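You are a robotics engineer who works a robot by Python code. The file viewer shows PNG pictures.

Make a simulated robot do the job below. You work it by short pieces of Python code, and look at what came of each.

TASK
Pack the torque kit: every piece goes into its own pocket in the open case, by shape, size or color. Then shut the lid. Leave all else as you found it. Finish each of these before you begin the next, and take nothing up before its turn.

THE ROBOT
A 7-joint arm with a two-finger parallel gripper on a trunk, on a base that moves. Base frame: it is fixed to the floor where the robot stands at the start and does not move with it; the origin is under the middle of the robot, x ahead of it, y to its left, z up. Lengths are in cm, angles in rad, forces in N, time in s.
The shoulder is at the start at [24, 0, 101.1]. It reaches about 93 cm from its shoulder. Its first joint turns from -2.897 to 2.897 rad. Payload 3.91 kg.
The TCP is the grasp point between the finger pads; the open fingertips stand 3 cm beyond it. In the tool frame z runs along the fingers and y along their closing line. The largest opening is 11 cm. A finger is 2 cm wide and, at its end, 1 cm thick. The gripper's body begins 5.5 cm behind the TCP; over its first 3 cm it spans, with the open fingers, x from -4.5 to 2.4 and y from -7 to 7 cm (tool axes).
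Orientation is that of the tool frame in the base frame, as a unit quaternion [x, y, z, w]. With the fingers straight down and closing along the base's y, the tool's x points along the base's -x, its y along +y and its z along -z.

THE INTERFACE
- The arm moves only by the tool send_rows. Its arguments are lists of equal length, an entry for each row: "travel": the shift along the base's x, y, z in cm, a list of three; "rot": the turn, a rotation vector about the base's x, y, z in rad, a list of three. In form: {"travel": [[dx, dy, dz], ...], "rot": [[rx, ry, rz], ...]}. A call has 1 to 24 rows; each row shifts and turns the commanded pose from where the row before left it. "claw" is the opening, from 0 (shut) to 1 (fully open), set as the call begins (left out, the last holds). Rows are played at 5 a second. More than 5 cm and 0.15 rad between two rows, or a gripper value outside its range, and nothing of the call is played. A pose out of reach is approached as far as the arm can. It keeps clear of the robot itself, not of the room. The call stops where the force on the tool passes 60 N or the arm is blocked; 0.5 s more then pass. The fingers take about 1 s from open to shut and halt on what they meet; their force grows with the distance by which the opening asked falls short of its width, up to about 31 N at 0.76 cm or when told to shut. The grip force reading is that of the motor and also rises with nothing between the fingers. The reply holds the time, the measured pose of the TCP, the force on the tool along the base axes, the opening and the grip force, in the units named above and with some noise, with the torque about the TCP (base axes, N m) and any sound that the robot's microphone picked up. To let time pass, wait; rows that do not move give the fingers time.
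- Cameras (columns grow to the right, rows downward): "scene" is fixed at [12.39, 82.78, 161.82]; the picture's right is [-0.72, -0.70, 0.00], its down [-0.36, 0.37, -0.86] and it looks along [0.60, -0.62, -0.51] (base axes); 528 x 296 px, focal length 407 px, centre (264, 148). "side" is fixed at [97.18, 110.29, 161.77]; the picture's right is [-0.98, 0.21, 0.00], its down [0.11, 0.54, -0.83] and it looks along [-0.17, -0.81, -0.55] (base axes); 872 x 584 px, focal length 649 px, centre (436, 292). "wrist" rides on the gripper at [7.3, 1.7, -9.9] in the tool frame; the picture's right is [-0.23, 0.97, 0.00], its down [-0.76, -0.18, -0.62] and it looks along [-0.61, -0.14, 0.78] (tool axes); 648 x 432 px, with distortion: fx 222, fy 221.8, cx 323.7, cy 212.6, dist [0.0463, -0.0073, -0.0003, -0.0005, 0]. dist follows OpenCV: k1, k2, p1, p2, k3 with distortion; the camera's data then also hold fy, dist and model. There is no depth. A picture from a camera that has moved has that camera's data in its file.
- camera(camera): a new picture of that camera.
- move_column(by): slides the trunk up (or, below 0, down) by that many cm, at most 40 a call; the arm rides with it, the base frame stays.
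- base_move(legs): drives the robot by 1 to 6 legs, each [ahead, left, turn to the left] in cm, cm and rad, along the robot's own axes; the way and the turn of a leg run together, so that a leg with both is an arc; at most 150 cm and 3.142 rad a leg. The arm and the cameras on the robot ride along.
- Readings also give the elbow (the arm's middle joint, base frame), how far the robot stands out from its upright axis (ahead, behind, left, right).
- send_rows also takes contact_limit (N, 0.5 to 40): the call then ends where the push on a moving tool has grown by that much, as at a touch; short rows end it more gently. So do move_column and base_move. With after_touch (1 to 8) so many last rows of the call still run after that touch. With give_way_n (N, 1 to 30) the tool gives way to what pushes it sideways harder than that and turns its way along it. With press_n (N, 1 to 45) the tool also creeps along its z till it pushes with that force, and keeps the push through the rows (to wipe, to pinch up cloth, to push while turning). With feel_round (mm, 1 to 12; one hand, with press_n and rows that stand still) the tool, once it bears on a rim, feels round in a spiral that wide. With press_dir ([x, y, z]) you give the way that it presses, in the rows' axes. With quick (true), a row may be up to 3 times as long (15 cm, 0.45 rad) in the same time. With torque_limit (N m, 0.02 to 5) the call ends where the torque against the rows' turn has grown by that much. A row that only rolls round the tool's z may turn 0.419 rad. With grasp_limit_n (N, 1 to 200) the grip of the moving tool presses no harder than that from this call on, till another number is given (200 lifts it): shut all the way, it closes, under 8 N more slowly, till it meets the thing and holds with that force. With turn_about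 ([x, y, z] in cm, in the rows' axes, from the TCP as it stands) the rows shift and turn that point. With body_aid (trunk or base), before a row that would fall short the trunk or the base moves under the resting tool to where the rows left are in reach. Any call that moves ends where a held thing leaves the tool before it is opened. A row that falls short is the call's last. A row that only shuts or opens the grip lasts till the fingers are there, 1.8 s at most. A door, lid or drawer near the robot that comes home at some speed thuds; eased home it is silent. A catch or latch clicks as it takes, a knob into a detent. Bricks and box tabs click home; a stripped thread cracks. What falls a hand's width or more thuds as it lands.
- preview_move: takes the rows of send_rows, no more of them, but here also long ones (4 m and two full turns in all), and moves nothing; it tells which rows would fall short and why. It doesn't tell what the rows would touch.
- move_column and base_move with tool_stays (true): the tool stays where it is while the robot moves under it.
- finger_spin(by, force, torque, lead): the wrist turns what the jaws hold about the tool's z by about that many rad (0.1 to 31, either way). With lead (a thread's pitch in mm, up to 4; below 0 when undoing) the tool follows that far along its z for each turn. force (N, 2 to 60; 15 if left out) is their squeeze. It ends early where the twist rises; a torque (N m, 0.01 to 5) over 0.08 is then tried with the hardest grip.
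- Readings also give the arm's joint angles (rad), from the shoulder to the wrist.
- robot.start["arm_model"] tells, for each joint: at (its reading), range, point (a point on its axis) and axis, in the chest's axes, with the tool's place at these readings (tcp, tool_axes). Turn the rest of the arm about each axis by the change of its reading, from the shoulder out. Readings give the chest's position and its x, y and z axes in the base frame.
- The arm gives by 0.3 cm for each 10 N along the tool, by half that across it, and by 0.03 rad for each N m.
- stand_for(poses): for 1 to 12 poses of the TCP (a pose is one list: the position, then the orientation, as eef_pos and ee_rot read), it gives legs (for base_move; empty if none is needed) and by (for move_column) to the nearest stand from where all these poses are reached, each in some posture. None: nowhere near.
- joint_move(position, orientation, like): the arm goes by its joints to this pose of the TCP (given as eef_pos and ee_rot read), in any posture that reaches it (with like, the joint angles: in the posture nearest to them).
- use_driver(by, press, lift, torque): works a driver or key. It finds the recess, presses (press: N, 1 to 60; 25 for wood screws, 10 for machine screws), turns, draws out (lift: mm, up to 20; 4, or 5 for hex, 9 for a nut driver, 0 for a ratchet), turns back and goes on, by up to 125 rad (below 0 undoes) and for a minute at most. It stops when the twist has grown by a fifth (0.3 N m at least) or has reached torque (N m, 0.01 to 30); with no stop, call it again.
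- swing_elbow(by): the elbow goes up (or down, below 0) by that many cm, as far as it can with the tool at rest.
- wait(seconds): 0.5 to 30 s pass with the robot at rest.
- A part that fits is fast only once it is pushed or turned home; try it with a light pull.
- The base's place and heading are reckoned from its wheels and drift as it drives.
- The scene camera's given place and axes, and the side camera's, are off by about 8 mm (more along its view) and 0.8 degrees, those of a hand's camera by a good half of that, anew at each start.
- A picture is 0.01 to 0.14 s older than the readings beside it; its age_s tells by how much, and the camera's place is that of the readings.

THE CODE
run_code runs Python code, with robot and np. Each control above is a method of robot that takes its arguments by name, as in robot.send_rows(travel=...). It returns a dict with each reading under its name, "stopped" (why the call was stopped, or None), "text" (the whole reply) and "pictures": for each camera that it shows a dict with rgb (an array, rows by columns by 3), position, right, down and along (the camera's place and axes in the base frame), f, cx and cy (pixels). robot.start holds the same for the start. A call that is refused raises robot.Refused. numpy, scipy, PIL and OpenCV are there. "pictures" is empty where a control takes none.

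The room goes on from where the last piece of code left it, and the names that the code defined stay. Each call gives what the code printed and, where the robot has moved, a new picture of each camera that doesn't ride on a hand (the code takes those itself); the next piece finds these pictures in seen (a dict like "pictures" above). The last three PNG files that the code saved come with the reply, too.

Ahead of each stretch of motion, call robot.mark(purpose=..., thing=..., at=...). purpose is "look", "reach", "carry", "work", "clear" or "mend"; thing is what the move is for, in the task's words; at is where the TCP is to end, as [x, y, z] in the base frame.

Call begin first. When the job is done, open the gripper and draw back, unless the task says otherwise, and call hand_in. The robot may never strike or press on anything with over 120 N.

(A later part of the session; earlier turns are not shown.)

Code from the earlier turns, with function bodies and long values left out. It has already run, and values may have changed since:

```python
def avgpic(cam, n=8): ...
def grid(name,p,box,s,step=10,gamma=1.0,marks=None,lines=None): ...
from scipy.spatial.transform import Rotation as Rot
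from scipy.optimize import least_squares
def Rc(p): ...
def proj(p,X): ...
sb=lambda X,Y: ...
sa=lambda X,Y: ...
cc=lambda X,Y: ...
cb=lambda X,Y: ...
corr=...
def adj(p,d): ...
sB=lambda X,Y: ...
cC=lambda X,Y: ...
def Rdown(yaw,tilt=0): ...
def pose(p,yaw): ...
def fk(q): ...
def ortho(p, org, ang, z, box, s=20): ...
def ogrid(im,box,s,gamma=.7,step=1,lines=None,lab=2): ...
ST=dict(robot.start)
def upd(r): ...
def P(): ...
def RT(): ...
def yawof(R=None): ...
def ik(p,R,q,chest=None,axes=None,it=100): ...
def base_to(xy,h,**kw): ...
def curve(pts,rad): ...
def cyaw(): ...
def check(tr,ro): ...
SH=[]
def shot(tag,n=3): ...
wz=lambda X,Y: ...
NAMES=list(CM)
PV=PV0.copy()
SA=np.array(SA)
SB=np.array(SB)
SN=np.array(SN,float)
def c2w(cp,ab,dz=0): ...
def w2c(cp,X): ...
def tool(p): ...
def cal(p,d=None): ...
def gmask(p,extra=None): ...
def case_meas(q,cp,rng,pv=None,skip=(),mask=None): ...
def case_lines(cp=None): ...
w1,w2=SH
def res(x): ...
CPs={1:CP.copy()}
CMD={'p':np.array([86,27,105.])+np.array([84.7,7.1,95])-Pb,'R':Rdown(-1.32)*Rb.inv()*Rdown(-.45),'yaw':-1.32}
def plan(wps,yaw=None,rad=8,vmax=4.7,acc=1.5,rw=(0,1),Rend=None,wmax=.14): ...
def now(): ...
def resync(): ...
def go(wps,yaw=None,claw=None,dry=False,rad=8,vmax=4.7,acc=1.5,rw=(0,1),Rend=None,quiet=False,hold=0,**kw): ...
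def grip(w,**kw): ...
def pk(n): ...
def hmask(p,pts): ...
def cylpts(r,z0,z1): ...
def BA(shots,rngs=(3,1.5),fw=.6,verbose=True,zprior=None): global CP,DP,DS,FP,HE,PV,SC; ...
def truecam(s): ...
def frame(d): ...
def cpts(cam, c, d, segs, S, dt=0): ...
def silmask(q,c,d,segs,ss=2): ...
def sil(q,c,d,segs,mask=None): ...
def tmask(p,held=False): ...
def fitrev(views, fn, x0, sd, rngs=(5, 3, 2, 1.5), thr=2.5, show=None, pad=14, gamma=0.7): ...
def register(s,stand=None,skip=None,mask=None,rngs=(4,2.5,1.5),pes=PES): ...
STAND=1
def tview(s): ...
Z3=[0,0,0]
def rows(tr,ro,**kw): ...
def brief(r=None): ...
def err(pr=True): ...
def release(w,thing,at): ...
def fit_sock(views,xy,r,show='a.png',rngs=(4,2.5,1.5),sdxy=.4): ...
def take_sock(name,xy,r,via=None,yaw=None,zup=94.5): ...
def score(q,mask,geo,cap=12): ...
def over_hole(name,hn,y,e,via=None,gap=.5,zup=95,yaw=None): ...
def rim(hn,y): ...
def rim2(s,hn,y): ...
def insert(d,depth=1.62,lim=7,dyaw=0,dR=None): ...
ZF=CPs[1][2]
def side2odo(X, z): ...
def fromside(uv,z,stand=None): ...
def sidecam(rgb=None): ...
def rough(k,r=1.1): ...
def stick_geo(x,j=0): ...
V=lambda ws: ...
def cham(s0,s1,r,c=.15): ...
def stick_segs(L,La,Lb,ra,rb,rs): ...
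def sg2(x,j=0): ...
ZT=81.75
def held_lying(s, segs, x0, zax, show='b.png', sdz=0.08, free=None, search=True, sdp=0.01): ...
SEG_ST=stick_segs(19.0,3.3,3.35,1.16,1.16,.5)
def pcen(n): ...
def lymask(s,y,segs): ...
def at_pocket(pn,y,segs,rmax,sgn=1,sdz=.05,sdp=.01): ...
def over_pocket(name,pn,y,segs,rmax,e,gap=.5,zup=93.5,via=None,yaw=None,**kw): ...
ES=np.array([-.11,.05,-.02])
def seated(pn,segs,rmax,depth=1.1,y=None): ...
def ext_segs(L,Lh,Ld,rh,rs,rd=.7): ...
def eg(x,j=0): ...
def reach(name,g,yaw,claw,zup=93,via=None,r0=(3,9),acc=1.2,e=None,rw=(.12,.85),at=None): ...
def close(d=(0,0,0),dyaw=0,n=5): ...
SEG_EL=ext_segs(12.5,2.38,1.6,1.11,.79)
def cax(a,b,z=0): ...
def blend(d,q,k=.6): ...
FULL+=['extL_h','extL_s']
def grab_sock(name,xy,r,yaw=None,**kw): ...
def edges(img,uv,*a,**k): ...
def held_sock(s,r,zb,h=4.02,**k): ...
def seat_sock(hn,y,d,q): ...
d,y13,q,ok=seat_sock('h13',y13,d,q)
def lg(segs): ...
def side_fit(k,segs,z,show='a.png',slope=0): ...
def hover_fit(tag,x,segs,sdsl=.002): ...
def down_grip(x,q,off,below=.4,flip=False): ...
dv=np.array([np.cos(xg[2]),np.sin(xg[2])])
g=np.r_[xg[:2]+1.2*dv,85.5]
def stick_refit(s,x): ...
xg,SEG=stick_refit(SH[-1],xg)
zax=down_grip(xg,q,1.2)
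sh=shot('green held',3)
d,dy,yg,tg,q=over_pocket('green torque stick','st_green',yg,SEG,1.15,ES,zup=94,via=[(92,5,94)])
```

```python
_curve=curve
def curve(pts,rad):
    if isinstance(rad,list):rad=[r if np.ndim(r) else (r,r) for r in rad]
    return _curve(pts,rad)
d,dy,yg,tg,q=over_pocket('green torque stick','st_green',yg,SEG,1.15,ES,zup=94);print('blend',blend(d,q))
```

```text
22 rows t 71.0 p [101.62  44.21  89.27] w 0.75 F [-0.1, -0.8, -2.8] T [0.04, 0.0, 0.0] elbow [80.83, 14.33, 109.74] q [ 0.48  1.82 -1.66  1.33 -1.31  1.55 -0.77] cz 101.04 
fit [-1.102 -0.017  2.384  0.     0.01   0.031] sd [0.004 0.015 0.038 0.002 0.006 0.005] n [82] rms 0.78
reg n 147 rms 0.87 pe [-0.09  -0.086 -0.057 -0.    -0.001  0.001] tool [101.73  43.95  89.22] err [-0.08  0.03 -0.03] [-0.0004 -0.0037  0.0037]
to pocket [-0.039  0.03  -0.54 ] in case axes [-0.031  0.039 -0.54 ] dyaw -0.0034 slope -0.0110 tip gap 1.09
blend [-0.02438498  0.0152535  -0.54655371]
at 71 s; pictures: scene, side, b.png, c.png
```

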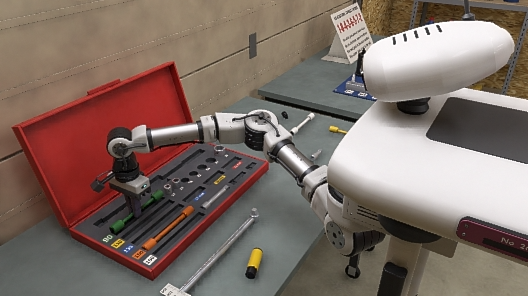

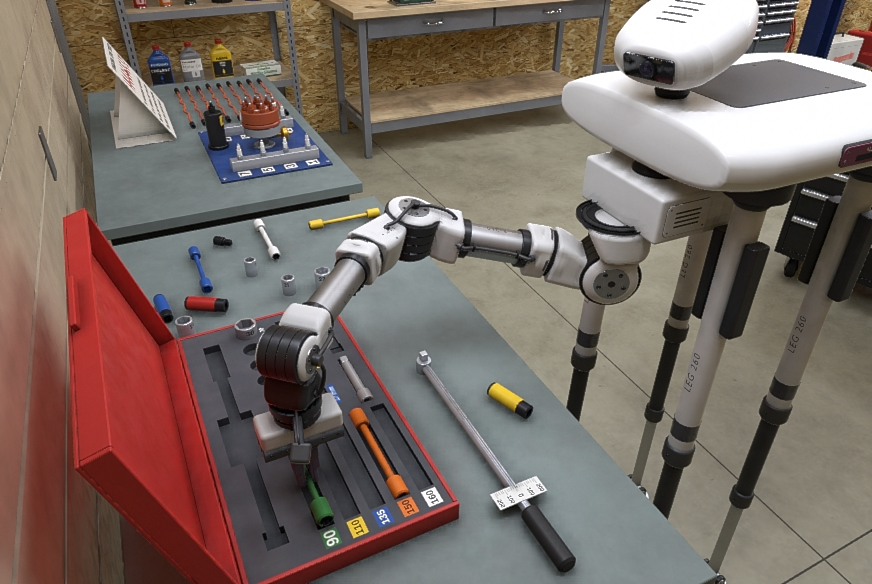

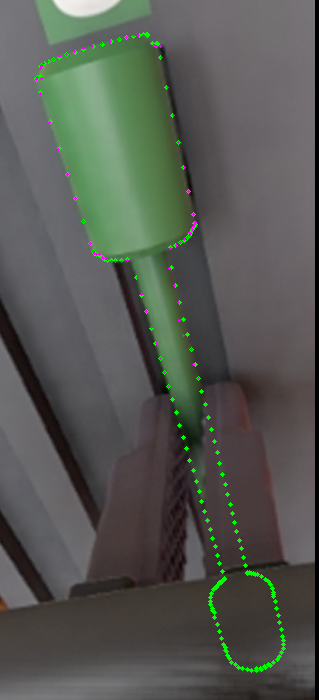

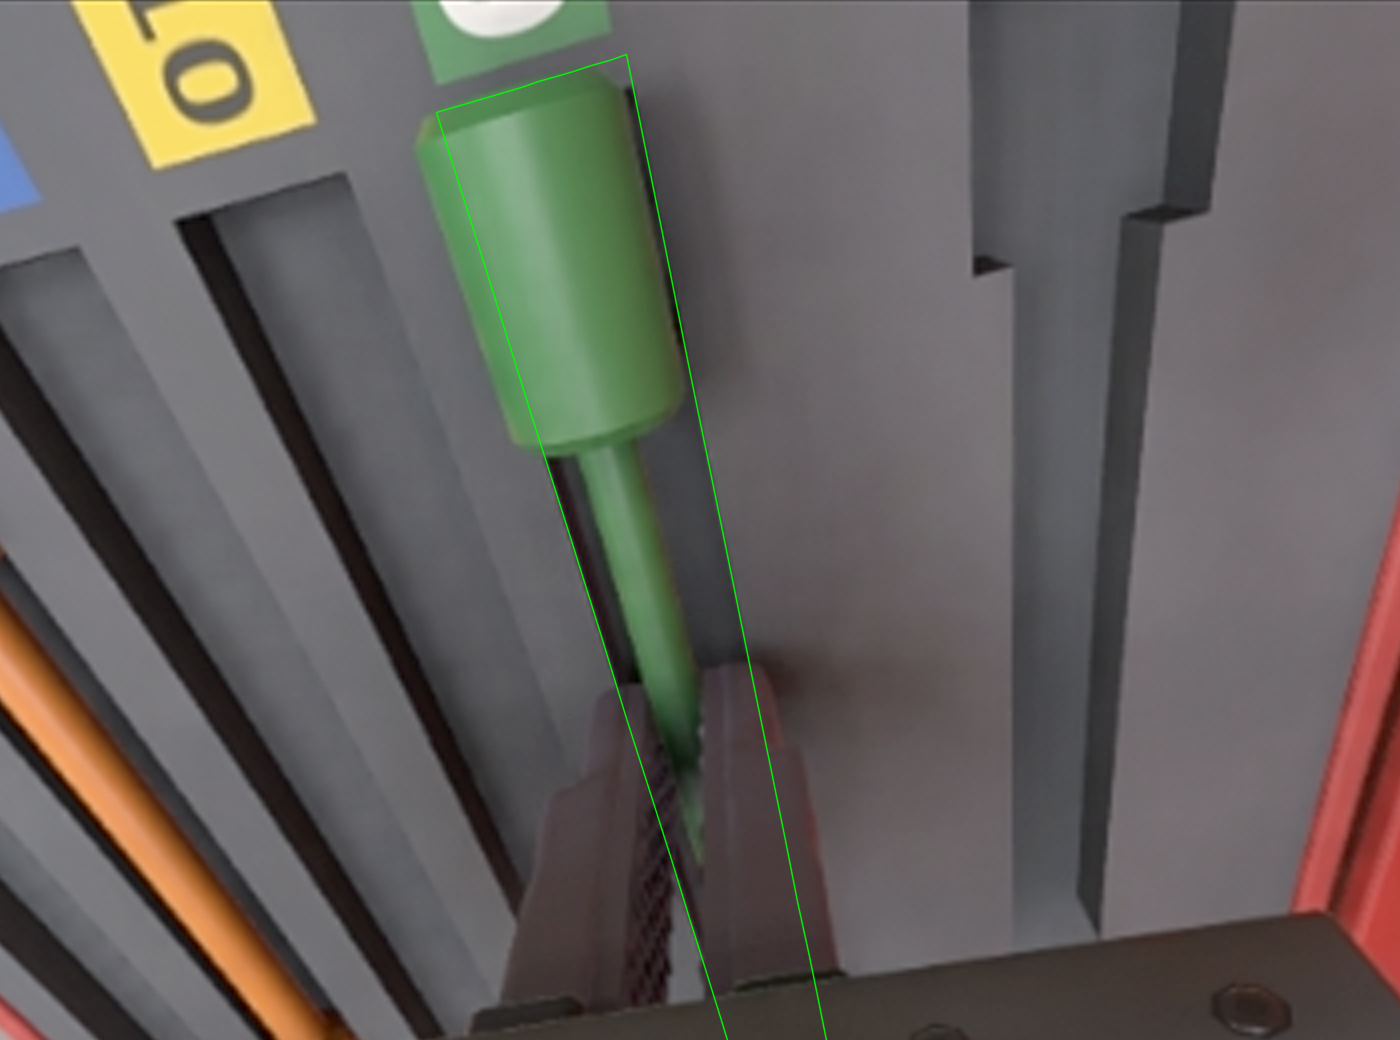

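```python
def register(s,stand=None,skip=None,mask=None,pes=np.array([.1,.1,.07,.003,.003,.003]),starts=None):
    stand=STAND if stand is None else stand;s['stand']=stand;s['skip']=tuple(FULL) if skip is None else skip
    if mask is not None:s['mask']=mask
    mask=s['mask'] if 'mask' in s else gmask(s);q0=cal(s);ab=np.c_[SA@PV,SB@PV];cp=CPs[stand];best=None
    for st in (starts if starts is not None else [(0,0),(0,.3),(0,-.3),(.25,0),(-.25,0)]):
        x=np.r_[cax(*st),0,0,0]
        for rng in(5,3,2,1.5):
            I,m,nr,wt=case_meas(adj(q0,x),cp,rng,skip=s['skip'],mask=mask)
            if len(I)<25:break
            def res(x):
                e=((proj(adj(q0,x),c2w(cp,ab[I]))-m)*nr).sum(1)*wt/(.2*rng);return np.r_[np.sign(e)*np.sqrt(2*np.log1p(e*e/2)),x/pes]
            o=least_squares(res,x,x_scale=pes,max_nfev=15);x=o.x
        if len(I)<25:continue
        e=((proj(adj(q0,x),c2w(cp,ab[I]))-m)*nr).sum(1);sc=(wt*np.exp(-e*e/.5)).sum()-.5*((x/pes)**2).sum()*.3
        if best is None or sc>best[0]:best=(sc,x,len(I),np.sqrt(np.mean(e*e)),(np.abs(SN[I,1])>.7).sum())
    if best is None:best=(0,np.zeros(6),0,0,0)
    s['pe']=best[1];q=truecam(s);s['cmd']=CMD['p'].copy();s['cmdR']=CMD['R']
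    print('reg n',best[2],'nb',best[4],'rms px %.2f'%best[3],'pe',best[1].round(3),'tool',q['t'].round(2),'err',(q['t']-CMD['p']).round(2),(Rot.from_matrix(q['Rm'])*CMD['R'].inv()).as_rotvec().round(4));return q
def at_pocket(pn,y,segs,rmax,sgn=1,sdz=.05,sdp=.01):
    s=shot(pn+' rim',4);y2=held_lying(s,segs,y,None if False else 0,show=None,sdz=sdz,search=False,sdp=sdp);q=register(s,mask=lymask(s,y2,segs));cp=CPs[STAND]
    H=c2w(cp,pcen(pn));c=q['t']+q['Rm']@y2[:3];ax=q['Rm']@[np.cos(y2[3]),np.sin(y2[3]),y2[4]]
    d=H-(c-[0,0,rmax]);dy=(cp[3]+np.pi/2-np.arctan2(ax[1],ax[0])+np.pi/2)%np.pi-np.pi/2
    tipgap=q['t'][2]-2.98-cp[2]
    print('to pocket',d.round(3),'in case axes',Rot.from_rotvec([0,0,-cp[3]]).apply(d).round(3),'dyaw %.4f'%dy,'slope %.4f'%ax[2],'tip gap %.2f'%tipgap)
    S,uv,nr=sil(q,c,ax,[(a,b,r+y2[5]) for a,b,r in segs],tmask(s))
    grid('c.png',q,(150,0,500,260),4,step=0,gamma=.7,marks=uv[::3],lines=clines(q))
    return d,dy,y2,tipgap,q
def clines(q,only=None):
    out=[]
    for L,n in zip(case_lines(),NAMES):
        if n in FULL:continue
        if len(L)==5:L=np.concatenate([np.linspace(L[i],L[i+1],14) for i in range(4)])
        X=c2w(CPs[STAND],L);c=(X-q['position'])@Rc(q).T;ok=(c[:,2]>1)&(np.hypot(c[:,0],c[:,1])<1.9*c[:,2]);uv=proj(q,X)
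        for seg in np.split(np.arange(len(L)),np.where(np.diff(ok.astype(int))!=0)[0]+1):
            if ok[seg[0]] and len(seg)>1:out.append(uv[seg])
    return out
d,dy,yg,tg,q=at_pocket('st_green',yg,SEG,1.15);print('blend',blend(d,q))
```

```text
fit [-1.102 -0.014  2.362  0.     0.011  0.03 ] sd [0.004 0.015 0.038 0.002 0.006 0.005] n [83] rms 0.72
reg n 176 nb 40 rms px 0.37 pe [-0.169  0.209 -0.059 -0.001 -0.001  0.003] tool [101.66  44.24  89.23] err [-0.15  0.31 -0.03] [-0.0013 -0.004   0.005 ]
to pocket [ 0.021 -0.254 -0.569] in case axes [-0.042 -0.252 -0.569] dyaw -0.0049 slope -0.0131 tip gap 1.10
blend [-0.00295971 -0.09768344 -0.57181792]
at 71 s; pictures: c.png
```

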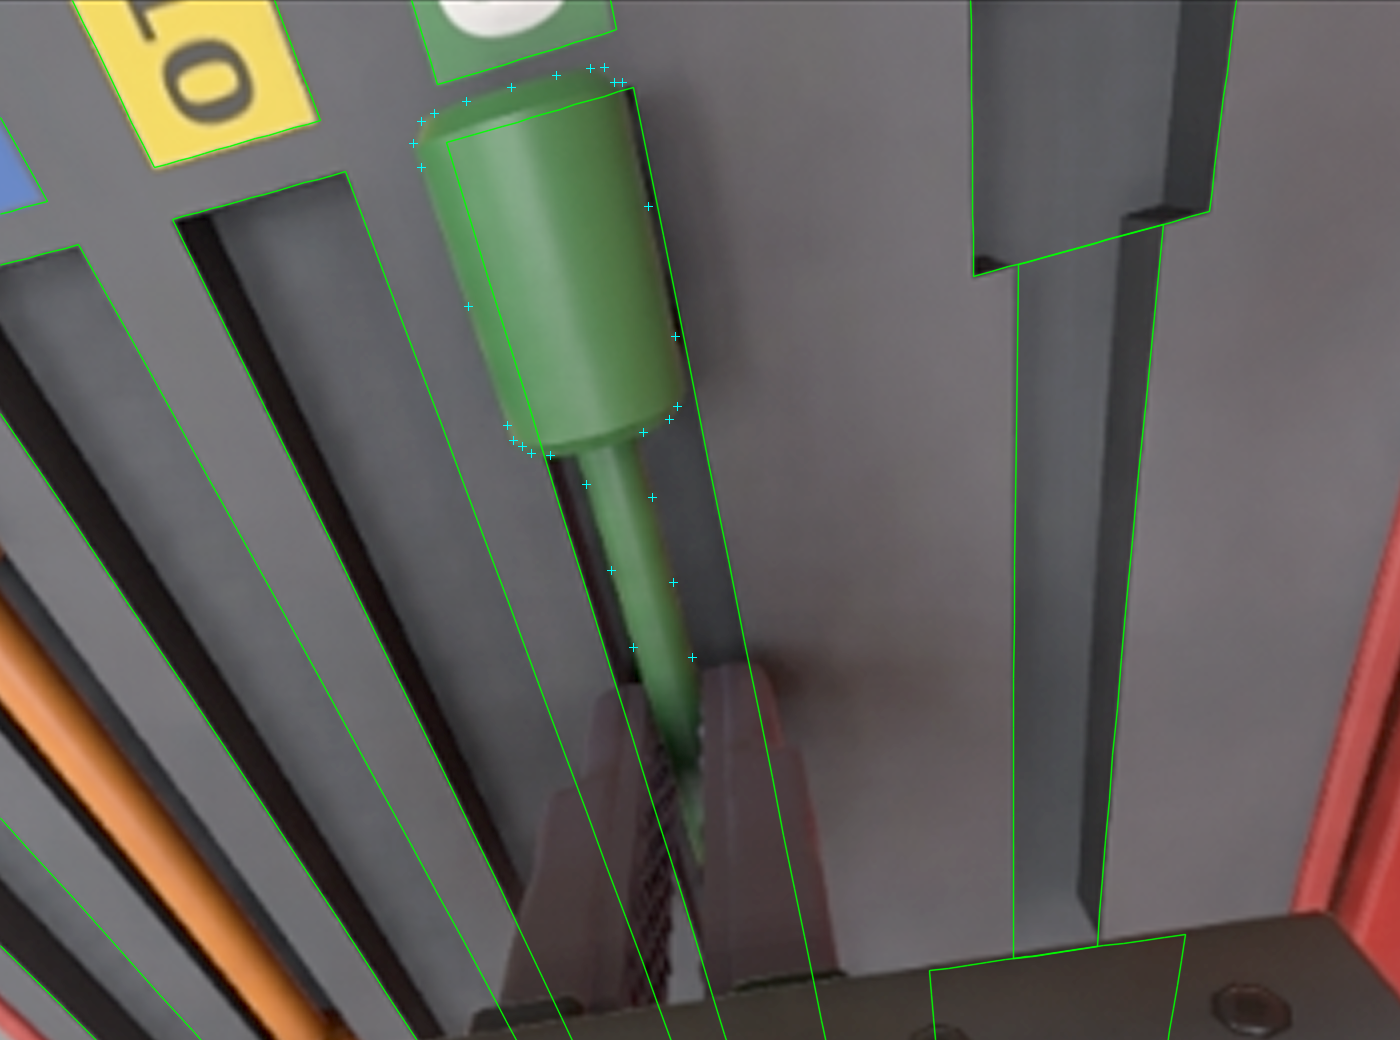

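```python
def seat_lying(pn,y,segs,rmax,d,dy,q,bias=0.,tolb=.13,k=.4,tip=.12,**kw):
    if abs((Rot.from_rotvec([0,0,-CPs[STAND][3]]).apply(d))[1]+bias)>.1 or np.hypot(*d[:2])>.2:
        dd=blend(d,q,k)+cax(0,bias);a=max(-d[2]-.12,.1)
        rows([[float(dd[0]*.6),float(dd[1]*.6),-a*.55],[float(dd[0]*.4),float(dd[1]*.4),-a*.45]],[[0,0,float(dy*.6)],[0,0,float(dy*.4)]],contact_limit=6);brief()
        d,dy,y,tg,q=at_pocket(pn,y,segs,rmax,**kw)
        if abs((Rot.from_rotvec([0,0,-CPs[STAND][3]]).apply(d))[1]+bias)>tolb+.07:print('not yet');return d,dy,y,q,False
    tg=q['t'][2]-2.98-ZF;dd=blend(d,q,.25)+cax(0,bias);rest=tg-tip
    st=np.array([.12,.2,.28,.25,.15])*rest;tr=[[0,0,-float(v)] for v in st];tr[0][:2]=map(float,dd[:2]);ro=[[0,0,float(dy*.7)]]+[Z3]*4
    r=rows(tr,ro,contact_limit=6);brief(r)
    d,dy,y,tg,q=at_pocket(pn,y,segs,rmax,**kw);db=Rot.from_rotvec([0,0,-CPs[STAND][3]]).apply(d)
    return d,dy,y,q,(abs(db[1]+bias)<tolb and abs(db[0])<.25 and tg<.4)
d,dy,yg,q,ok=seat_lying('st_green',yg,SEG,1.15,d,dy,q);print(ok)
```

```text
t 71.8 p [101.78  43.97  88.75] w 0.75 F [0.7, -0.3, -2.8] T [0.01, 0.03, 0.02] elbow [81.11, 14.12, 109.52] q [ 0.48  1.82 -1.66  1.34 -1.31  1.54 -0.76] cz 101.04 
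fit [-1.089 -0.005  2.37  -0.001 -0.     0.017] sd [0.004 0.016 0.036 0.002 0.005 0.006] n [80] rms 0.81
reg n 167 nb 36 rms px 0.40 pe [-0.16   0.174 -0.032 -0.001 -0.     0.   ] tool [101.77  44.02  88.65] err [-0.05  0.24 -0.16] [-0.0004 -0.003   0.0014]
to pocket [-0.076 -0.052  0.02 ] in case axes [-0.086 -0.031  0.02 ] dyaw 0.0024 slope -0.0008 tip gap 0.52
t 72.9 p [101.75  43.91  88.56] w 0.75 F [0.2, 1.2, -2.2] T [0.03, 0.0, 0.04] elbow [80.86, 14.02, 109.39] q [ 0.48  1.81 -1.66  1.35 -1.32  1.53 -0.76] cz 101.04 
fit [-1.098 -0.012  2.36   0.001  0.005  0.021] sd [0.004 0.016 0.036 0.002 0.005 0.005] n [79] rms 0.73
reg n 158 nb 32 rms px 0.38 pe [-0.081  0.113  0.064 -0.001 -0.003  0.003] tool [101.65  43.92  88.4 ] err [-0.11  0.14 -0.01] [-0.0006 -0.003  -0.0005]
to pocket [0.049 0.062 0.265] in case axes [0.063 0.048 0.265] dyaw 0.0045 slope -0.0060 tip gap 0.26
True
at 73 s; pictures: scene, side, c.png
```

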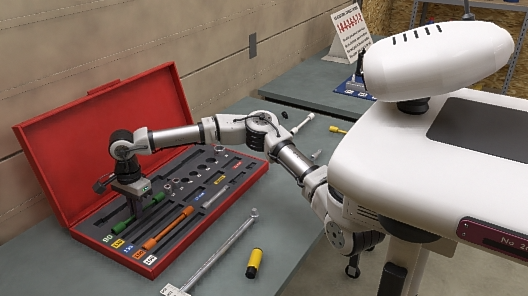

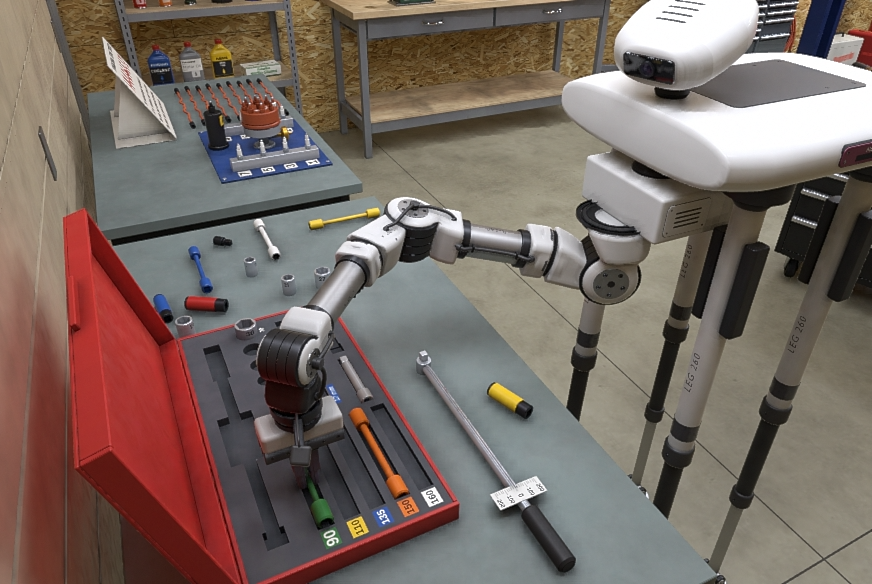

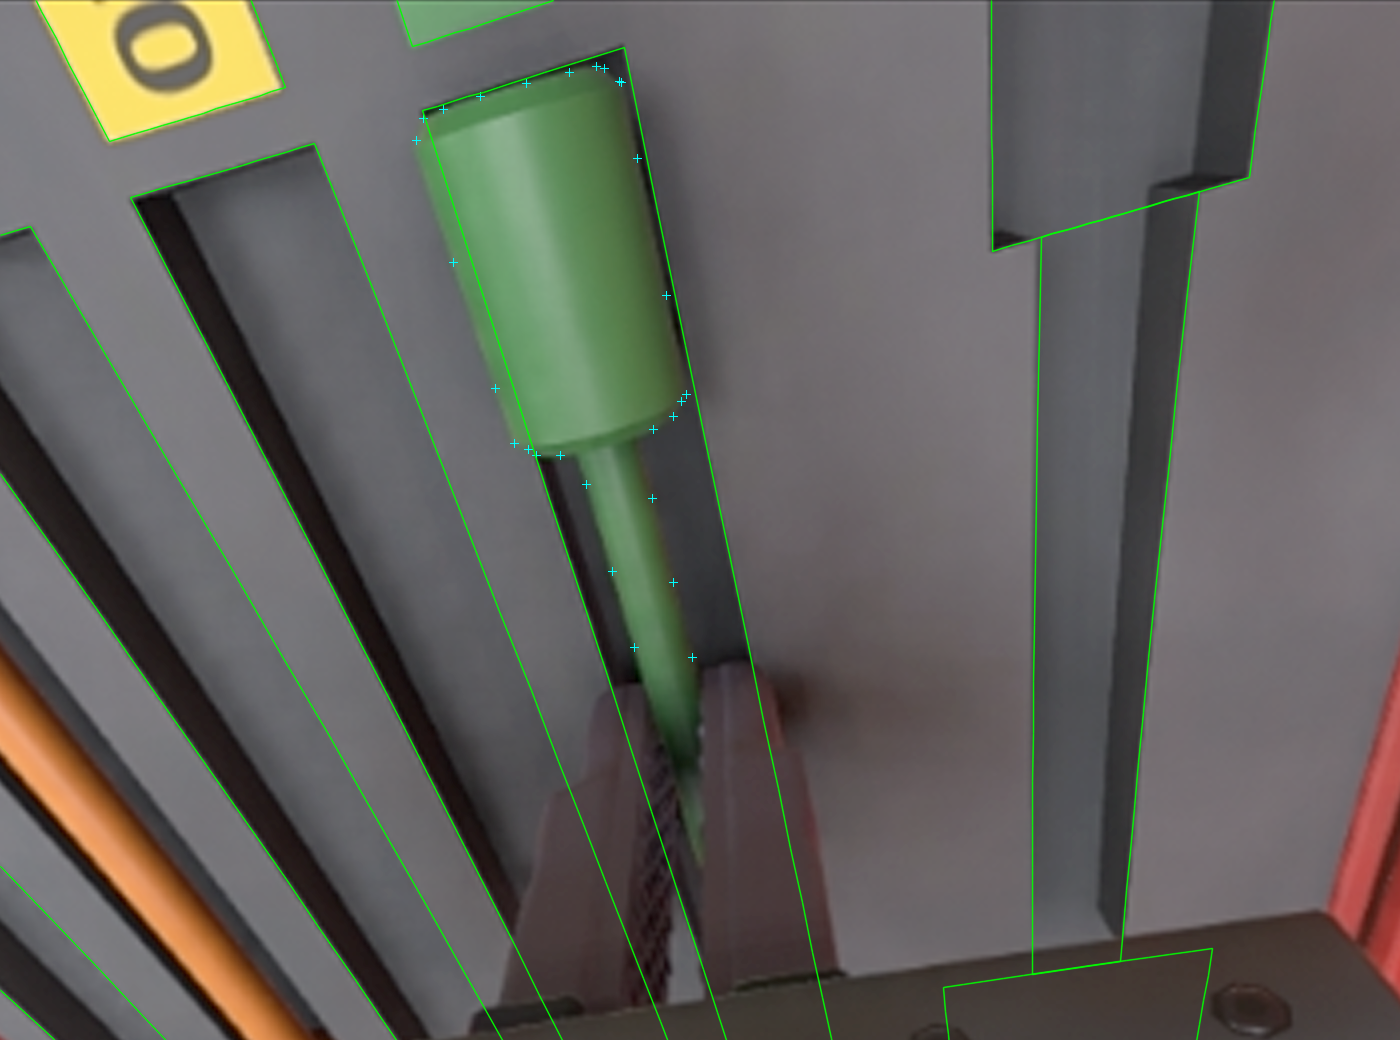

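```python
release(2.6,'green torque stick',CMD['p']+[0,0,5]);FULL.append('st_green')
seated('st_green',SEG,1.17)
print(pk('extS_h'),pk('extS_s'))
SEG_ES=ext_segs(7.5,2.38,1.6,1.11,.79)
c,a,L=rough('extS')
xs_=fitrev(V([w1])+[(sidecam(),None)],lg(SEG_ES),[c[0],c[1],a,ZT+.93,.07,0],[.5,.5,.08,.03,.02,.02],rngs=(4,3,2,1.5),show='a.png')
```

```text
grip -> w 2.57 gf 0.0 F [-0.5, 0.4, -0.3] T [0.0, 0.0, -0.01] t 73.7 None
reg n 147 nb 34 rms px 0.40 pe [-0.097  0.112  0.065 -0.    -0.003  0.002] tool [101.63  43.95  88.39] err [-0.13  0.17 -0.02] [ 0.0001 -0.003  -0.001 ]
fit [ 0.009 -0.026  0.296  0.007 -0.021] sd [0.011 0.004 0.065 0.002 0.009] n [114] rms 0.81
[ 2.85900376  5.21095873 14.71024498 17.26478651] [ 3.08686061  4.97775454  9.56364243 14.71024539]
fit [ 88.488 -21.952   1.794  82.711   0.064  -0.048] sd [0.01  0.047 0.003 0.025 0.005 0.007] n [129, 156] rms 1.07
at 74 s; pictures: scene, side, b.png, c.png, a.png
```

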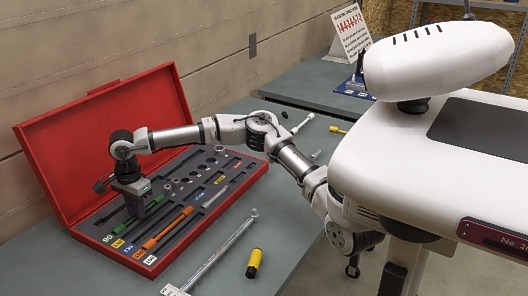

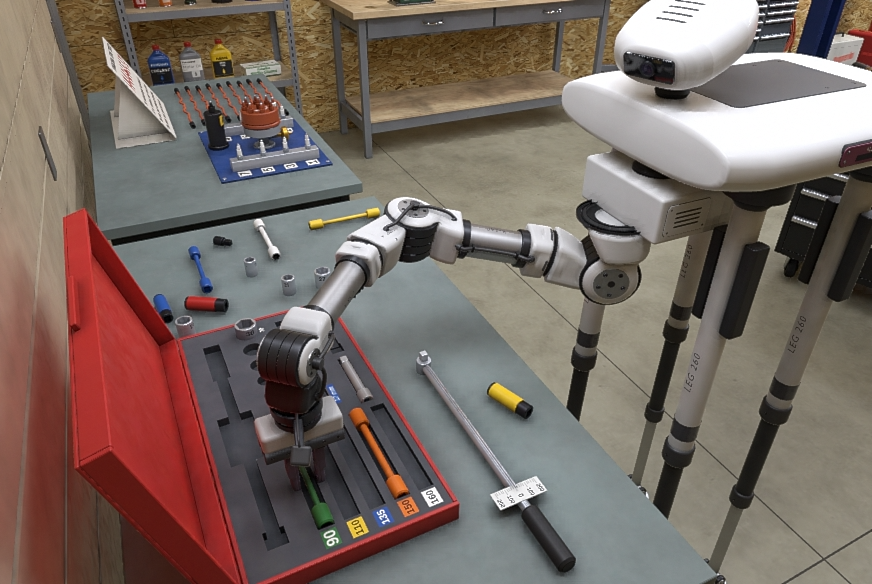

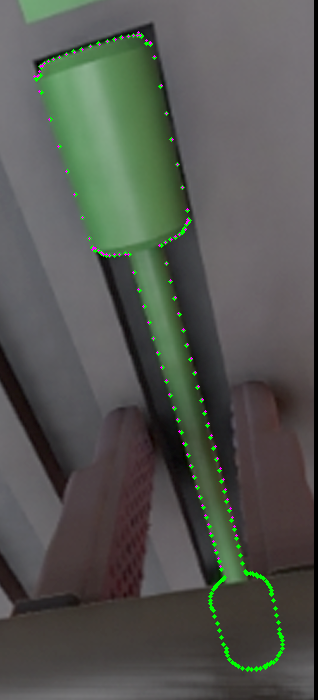

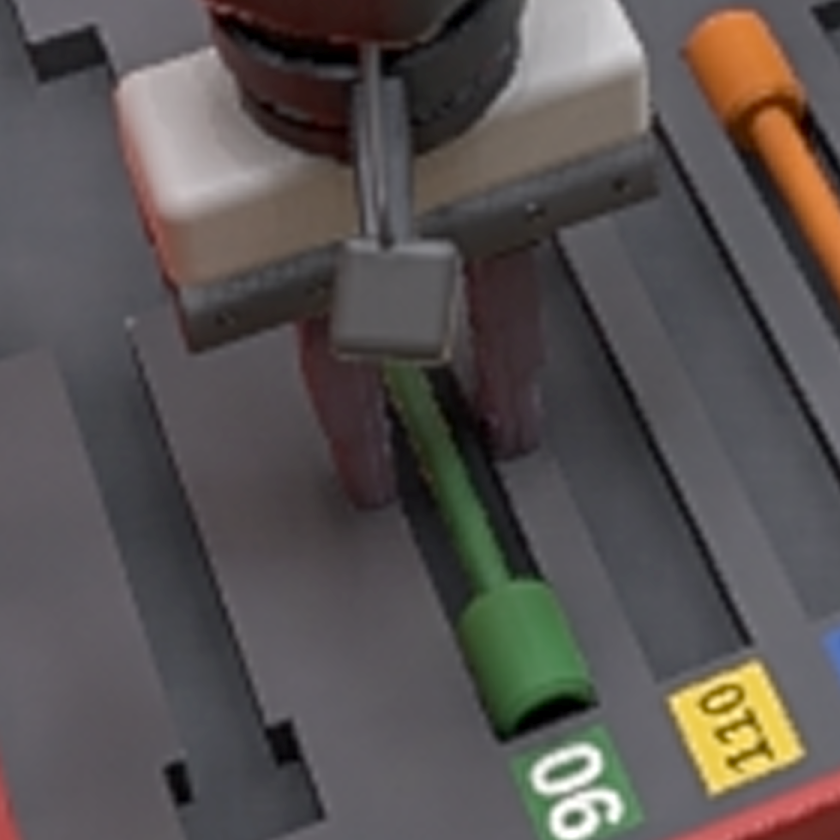

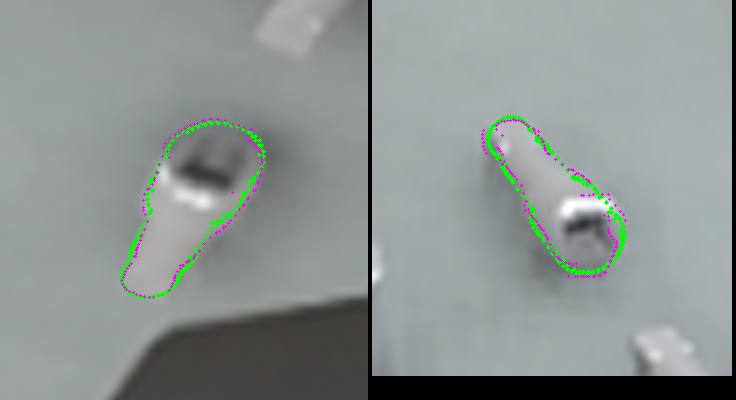

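```python
dv=np.array([np.cos(xs_[2]),np.sin(xs_[2])]);g=np.r_[xs_[:2]-.15*dv,85.3]
reach('short extension',g+[0,0,2.2],xs_[2]-np.pi,3.6,zup=93.5,at=g,r0=(3.5,9))
xs_[3]=ZT+.92;xs_,q=hover_fit('extS hover',xs_,SEG_ES,sdsl=.02)
def sidecheck(items,name='c.png'):
    sp=avgpic('side',4);qs=sidecam(sp['rgb']);cp=CPs[STAND];an=cp[3]+np.pi/2
    for pn,segs,z0 in items:
        fn=lambda x,j:(c2w(cp,pcen(pn)+x[:2],x[2]),[np.cos(an+x[3]),np.sin(an+x[3]),x[4]],segs)
        print(pn,end=' ');fitrev([(qs,None)],fn,[0,0,z0,0,0],[.07,.07,.4,.005,.05],rngs=(3,2,1.5))
    grid(name,qs,(180,290,470,570),4.5,step=0,gamma=.8)
sidecheck([('st_green',SEG,.1),('st_orange',SEG_ST,.1),('extL',SEG_EL,0)])
```

```text
20 rows t 78.1 p [ 88.45 -22.14  87.44] w 3.56 F [0.2, 0.9, 0.3] T [0.02, 0.01, 0.04] elbow [53.18, -14.94, 106.45] q [ 1.69  1.71 -1.57  1.37 -1.43  1.6  -1.9 ] cz 101.22 
reg n 0 nb 0 rms px 0.00 pe [0. 0. 0. 0. 0. 0.] tool [ 88.51 -22.29  87.42] err [-0.16 -0.12 -0.13] [0.0005 0.0005 0.0029]
fit [ 88.513 -22.108   1.792  82.667   0.117   0.017] sd [0.004 0.011 0.002 0.019 0.005 0.004] n [111] rms 0.93
st_green fit [-0.035  0.115  0.084  0.003 -0.005] sd [0.014 0.066 0.077 0.001 0.002] n [220] rms 1.21
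st_orange fit [-0.023  0.015 -0.014 -0.001  0.001] sd [0.023 0.063 0.073 0.001 0.002] n [219] rms 0.82
extL fit [ 0.004  0.03  -0.028 -0.001  0.01 ] sd [0.023 0.066 0.063 0.002 0.004] n [145] rms 1.11
at 78 s; pictures: scene, side, a.png, c.png
```

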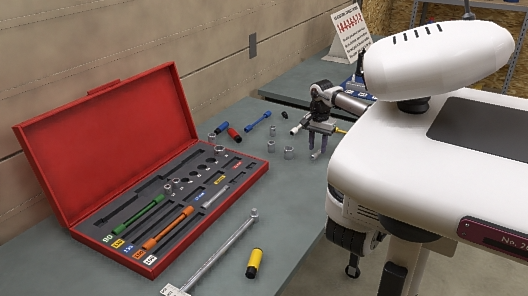

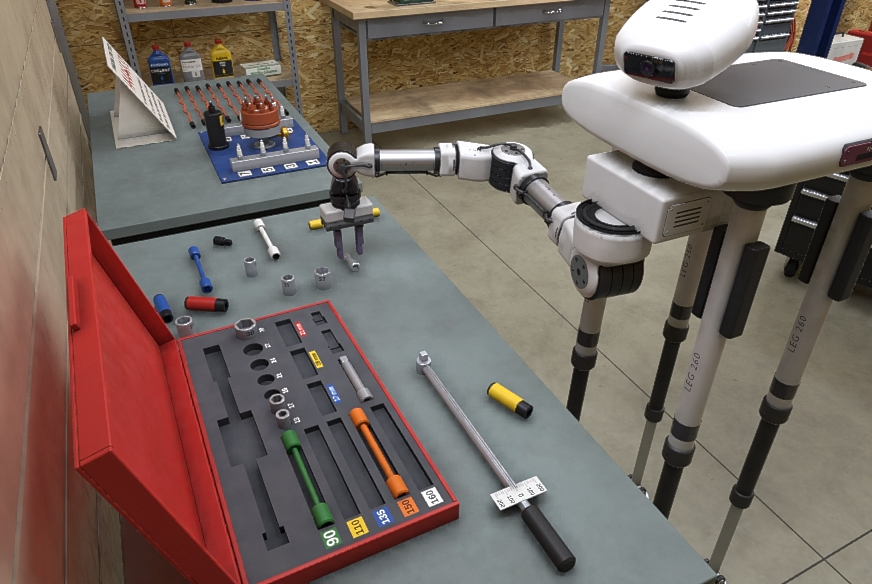

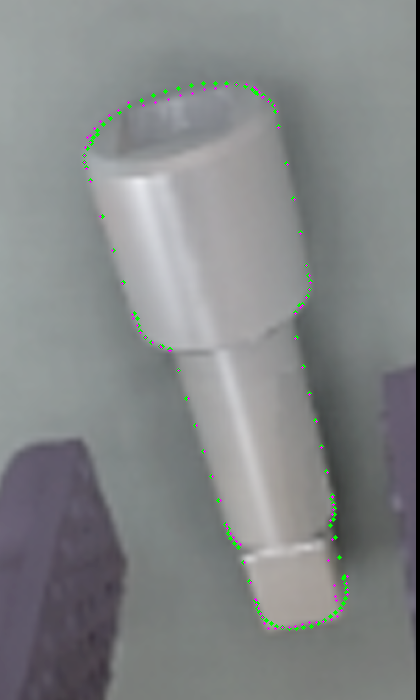

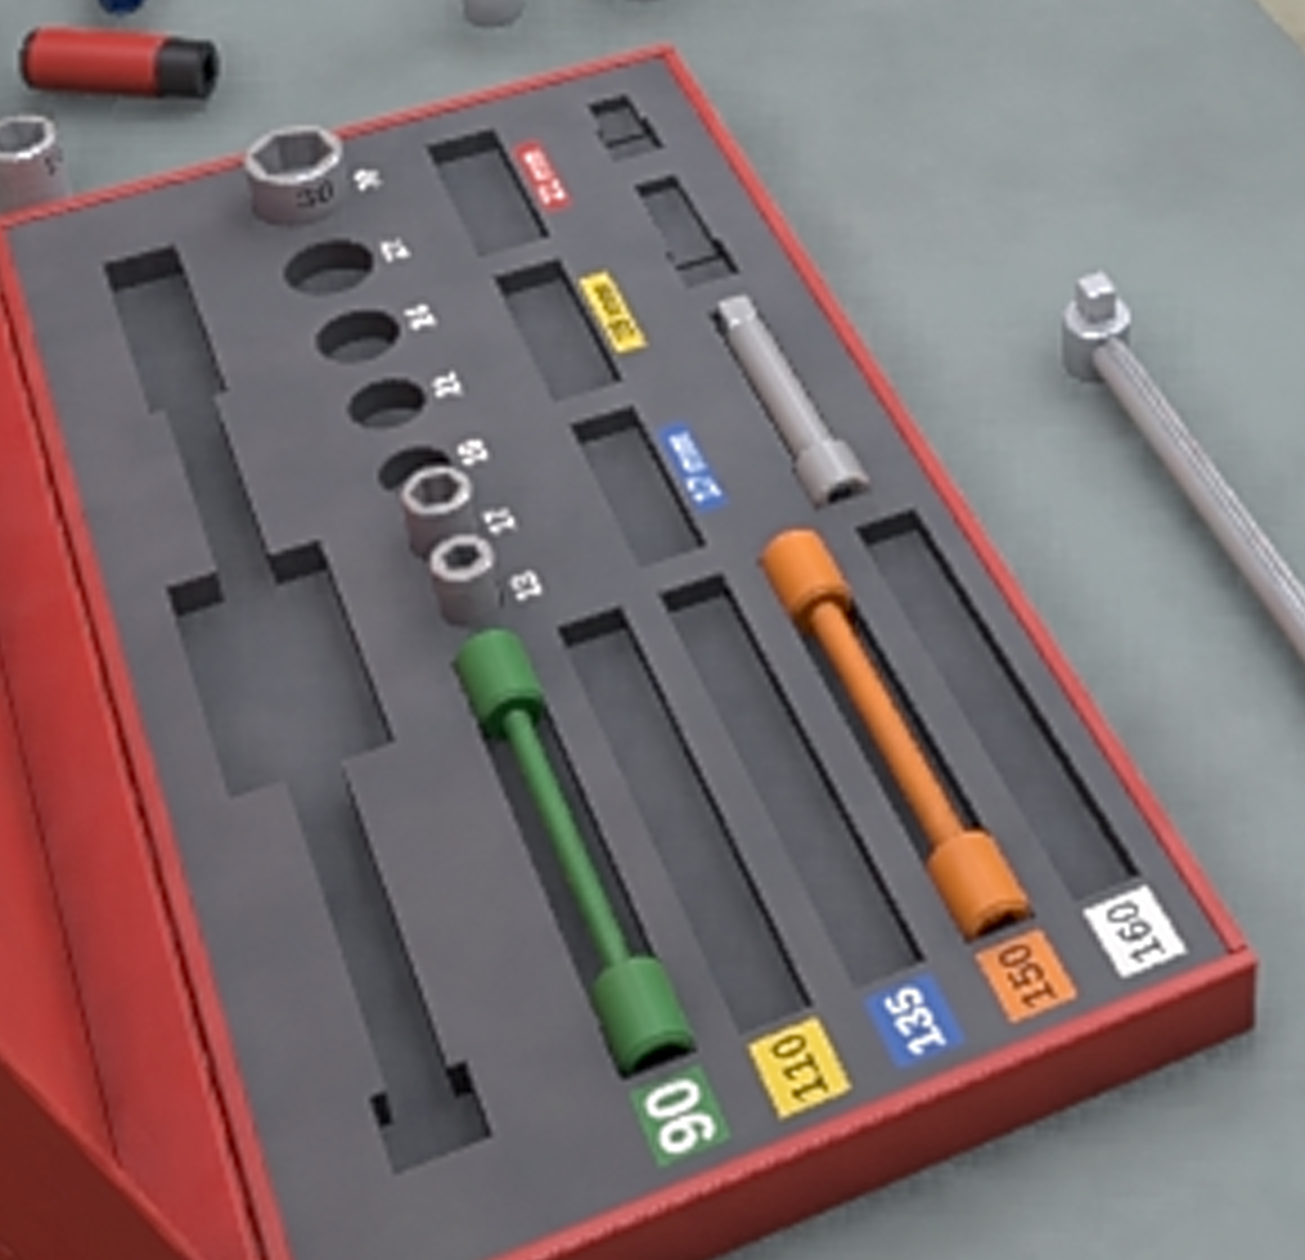

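```python
def down_grip(x,q,off,below=.36,flip=False,pitch=False):
    yaw=x[2]-np.pi*(not flip);yaw+=2*np.pi*np.round((CMD['yaw']-yaw)/(2*np.pi))
    R=Rdown(yaw)*Rot.from_rotvec([0,np.arctan(x[4])*(-1 if flip else 1) if pitch else 0,0])
    ax=np.array([np.cos(x[2]),np.sin(x[2]),x[4]]);c=np.array([x[0],x[1],x[3]])
    g=c+off*ax-(2.98-below)*R.as_matrix()[:,2]
    t=q['t'].copy();t[2]=.5*(t[2]+P()[2]-.06);e=.5*(t-CMD['p'])+.5*ES
    go([g-e],yaw=yaw,acc=.5,Rend=R);grip(0);print('tool x',R.as_matrix()[:,0].round(3))
    return R.inv().apply(c-(P()-[0,0,.06]))
xs_[3]=82.72;xs_[4]=.092
c_=down_grip(xs_,q,-.15,pitch=True);print(c_)
sh=shot('extS held',3);ys=held_lying(sh,SEG_ES,[c_[0],-.02,c_[2],0,0,0],None,sdp=.02)
```

```text
5 rows t 79.4 p [ 88.92 -22.5   85.3 ] w 3.56 F [-0.9, -0.1, 0.0] T [-0.05, 0.0, -0.02] elbow [54.07, -15.04, 104.59] q [ 1.66  1.66 -1.58  1.28 -1.4   1.63 -1.96] cz 101.22 
grip -> w 1.49 gf 31.3 F [0.0, -0.2, 0.2] T [0.02, 0.02, -0.02] t 80.4 None
tool x [-0.218  0.972  0.092]
[ 0.08710653 -0.0788321   2.51857151]
fit [ 0.293 -0.027  2.623 -0.004  0.003  0.033] sd [0.02  0.009 0.049 0.003 0.008 0.008] n [68] rms 0.81
at 80 s; pictures: scene, side, b.png
```

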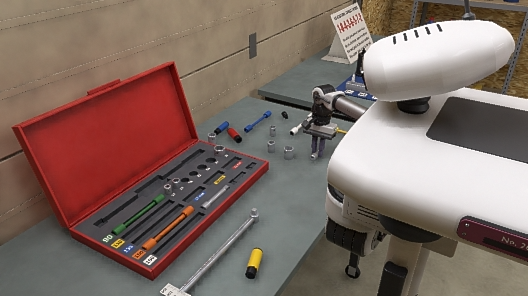

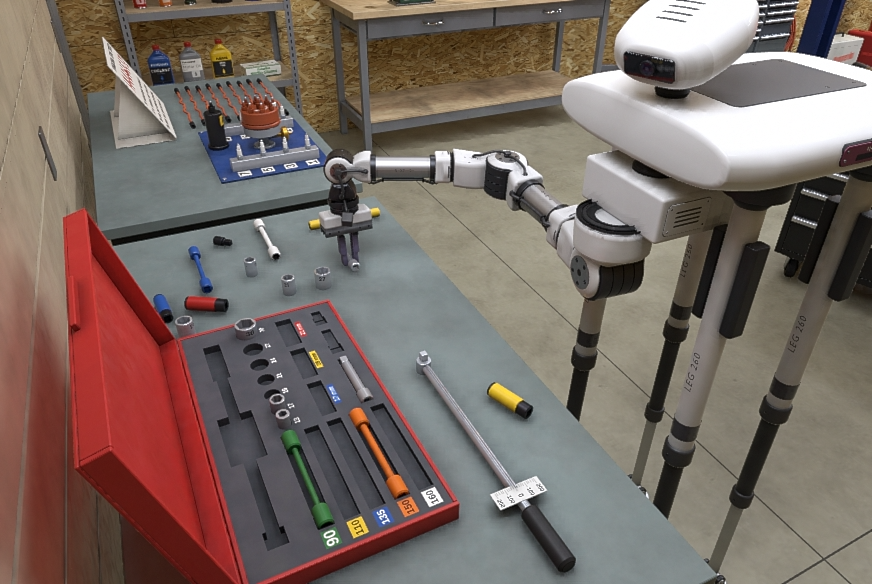

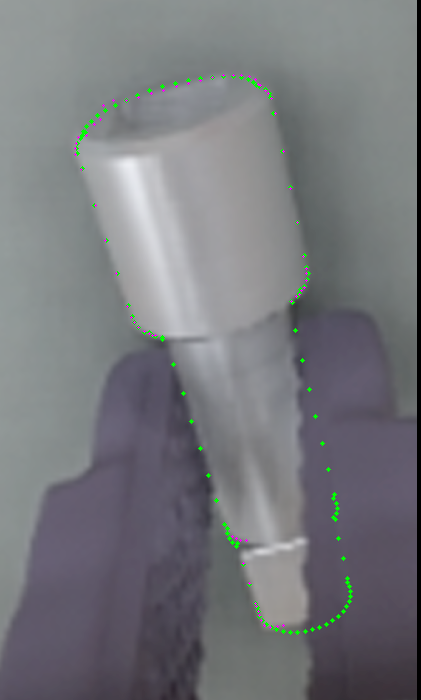

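```python
d,dy,ys,tg,q=over_pocket('short extension','extS',ys,SEG_ES,1.1,ES,gap=.45,zup=92.5);print('blend',blend(d,q))
```

```text
13 rows t 83.4 p [95.52 10.44 89.38] w 1.49 F [0.3, -0.1, -0.9] T [-0.05, 0.01, 0.0] elbow [65.32, -9.18, 109.69] q [ 1.31  1.8  -1.54  1.77 -1.34  1.56 -1.14] cz 101.22 
fit [ 0.329 -0.016  2.617 -0.006 -0.003  0.049] sd [0.015 0.008 0.038 0.003 0.006 0.007] n [68] rms 0.77
reg n 136 nb 58 rms px 0.41 pe [-0.019  0.003  0.023 -0.    -0.002 -0.004] tool [95.55 10.41 89.28] err [-0.12  0.01 -0.06] [ 0.0012  0.0012 -0.0028]
to pocket [ 0.014 -0.006 -0.413] in case axes [ 0.012 -0.009 -0.413] dyaw 0.0008 slope 0.0047 tip gap 1.15
blend [ 0.00581601 -0.02742717 -0.43964728]
at 83 s; pictures: scene, side, c.png
```

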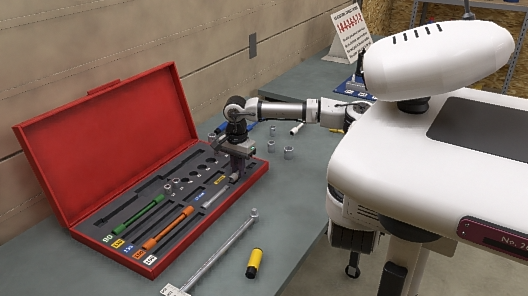

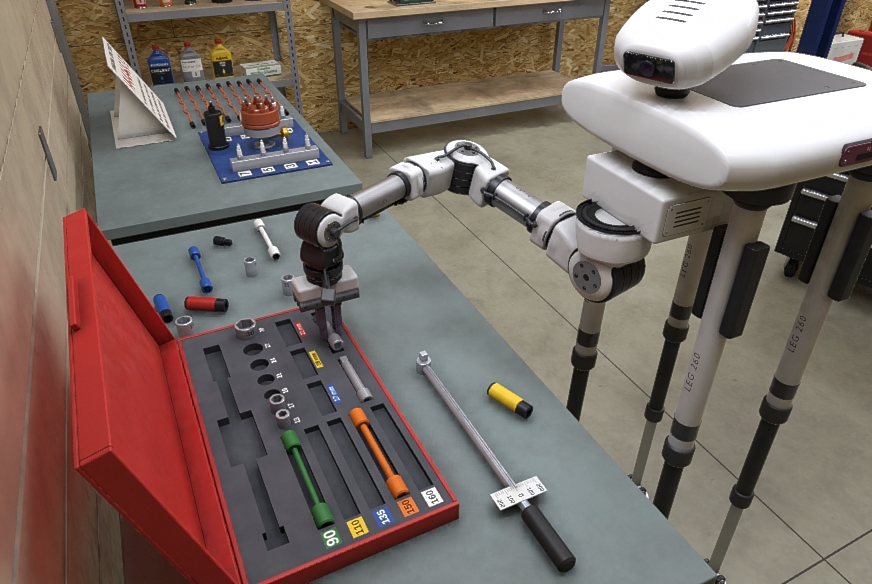

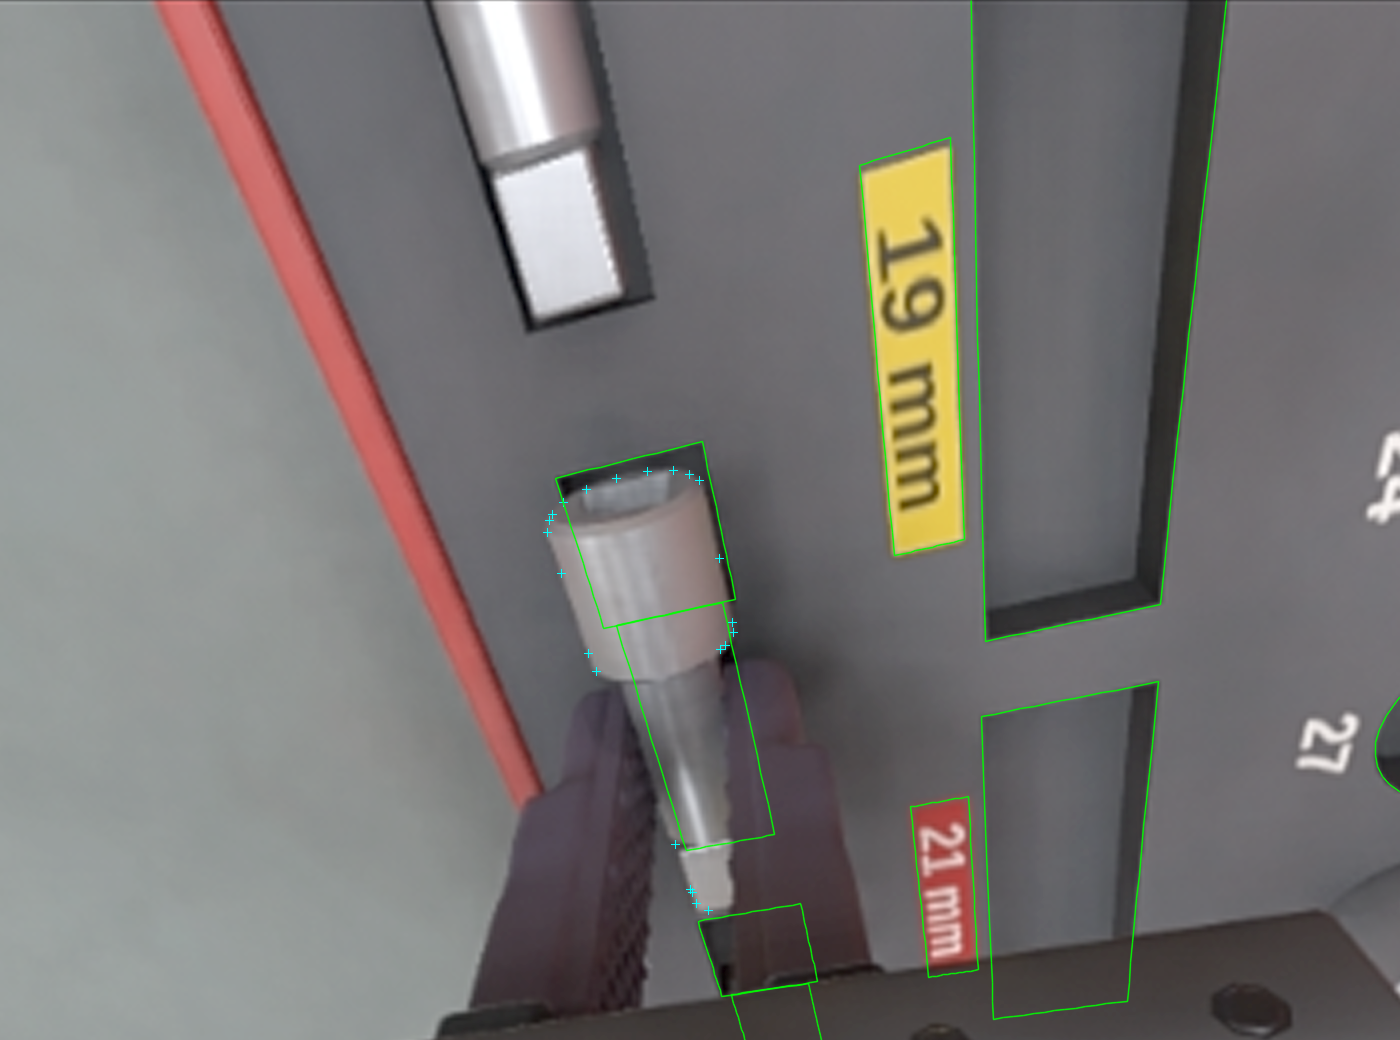

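```python
d,dy,ys,q,ok=seat_lying('extS',ys,SEG_ES,1.1,d,dy,q,bias=.0,tip=.05);print(ok)
if ok:
    release(3.0,'short extension',CMD['p']+[0,0,5]);FULL+=['extS_h','extS_s']
    seated('extS',SEG_ES,1.13,depth=1.1)
    x27=fitrev([(sidecam(),None)],lambda x,j:(np.array([x[0],x[1],0]),[0,0,1],[(x[2],x[3],x[4])]),[*fromside(corr['s27'][0],85.75)[:2],ZT,85.75,1.75],[.4,.4,.01,.03,.1],rngs=(3,2,1.5),show='a.png')
```

```text
t 84.6 p [95.57 10.44 88.37] w 1.49 F [3.3, 1.4, 1.5] T [0.0, -0.02, 0.0] elbow [65.61, -9.41, 109.44] q [ 1.31  1.79 -1.56  1.78 -1.35  1.54 -1.14] cz 101.23 
fit [ 0.306 -0.03   2.621 -0.006  0.001  0.036] sd [0.015 0.008 0.038 0.003 0.006 0.007] n [69] rms 0.86
reg n 122 nb 52 rms px 0.43 pe [-0.047  0.069  0.019  0.    -0.001 -0.001] tool [95.59 10.43 88.33] err [-0.09  0.05  0.09] [ 0.0017 -0.0015 -0.0029]
to pocket [-0.028 -0.003  0.538] in case axes [-0.028  0.004  0.538] dyaw 0.0003 slope 0.0007 tip gap 0.20
True
grip -> w 2.92 gf 0.0 F [4.8, -0.6, 2.7] T [-0.02, -0.02, 0.02] t 85.2 None
reg n 121 nb 56 rms px 0.48 pe [-0.025 -0.024  0.054  0.001  0.001 -0.003] tool [95.71 10.47 88.36] err [0.02 0.09 0.12] [ 0.0002 -0.0034 -0.0041]
fit [-0.002 -0.1   -0.237  0.007  0.016] sd [0.006 0.017 0.031 0.002 0.005] n [108] rms 1.13
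fit [ 95.519 -14.271  81.747  85.781   1.765] sd [0.015 0.041 0.01  0.026 0.014] n [67] rms 0.68
at 85 s; pictures: scene, side, b.png, c.png, a.png
```

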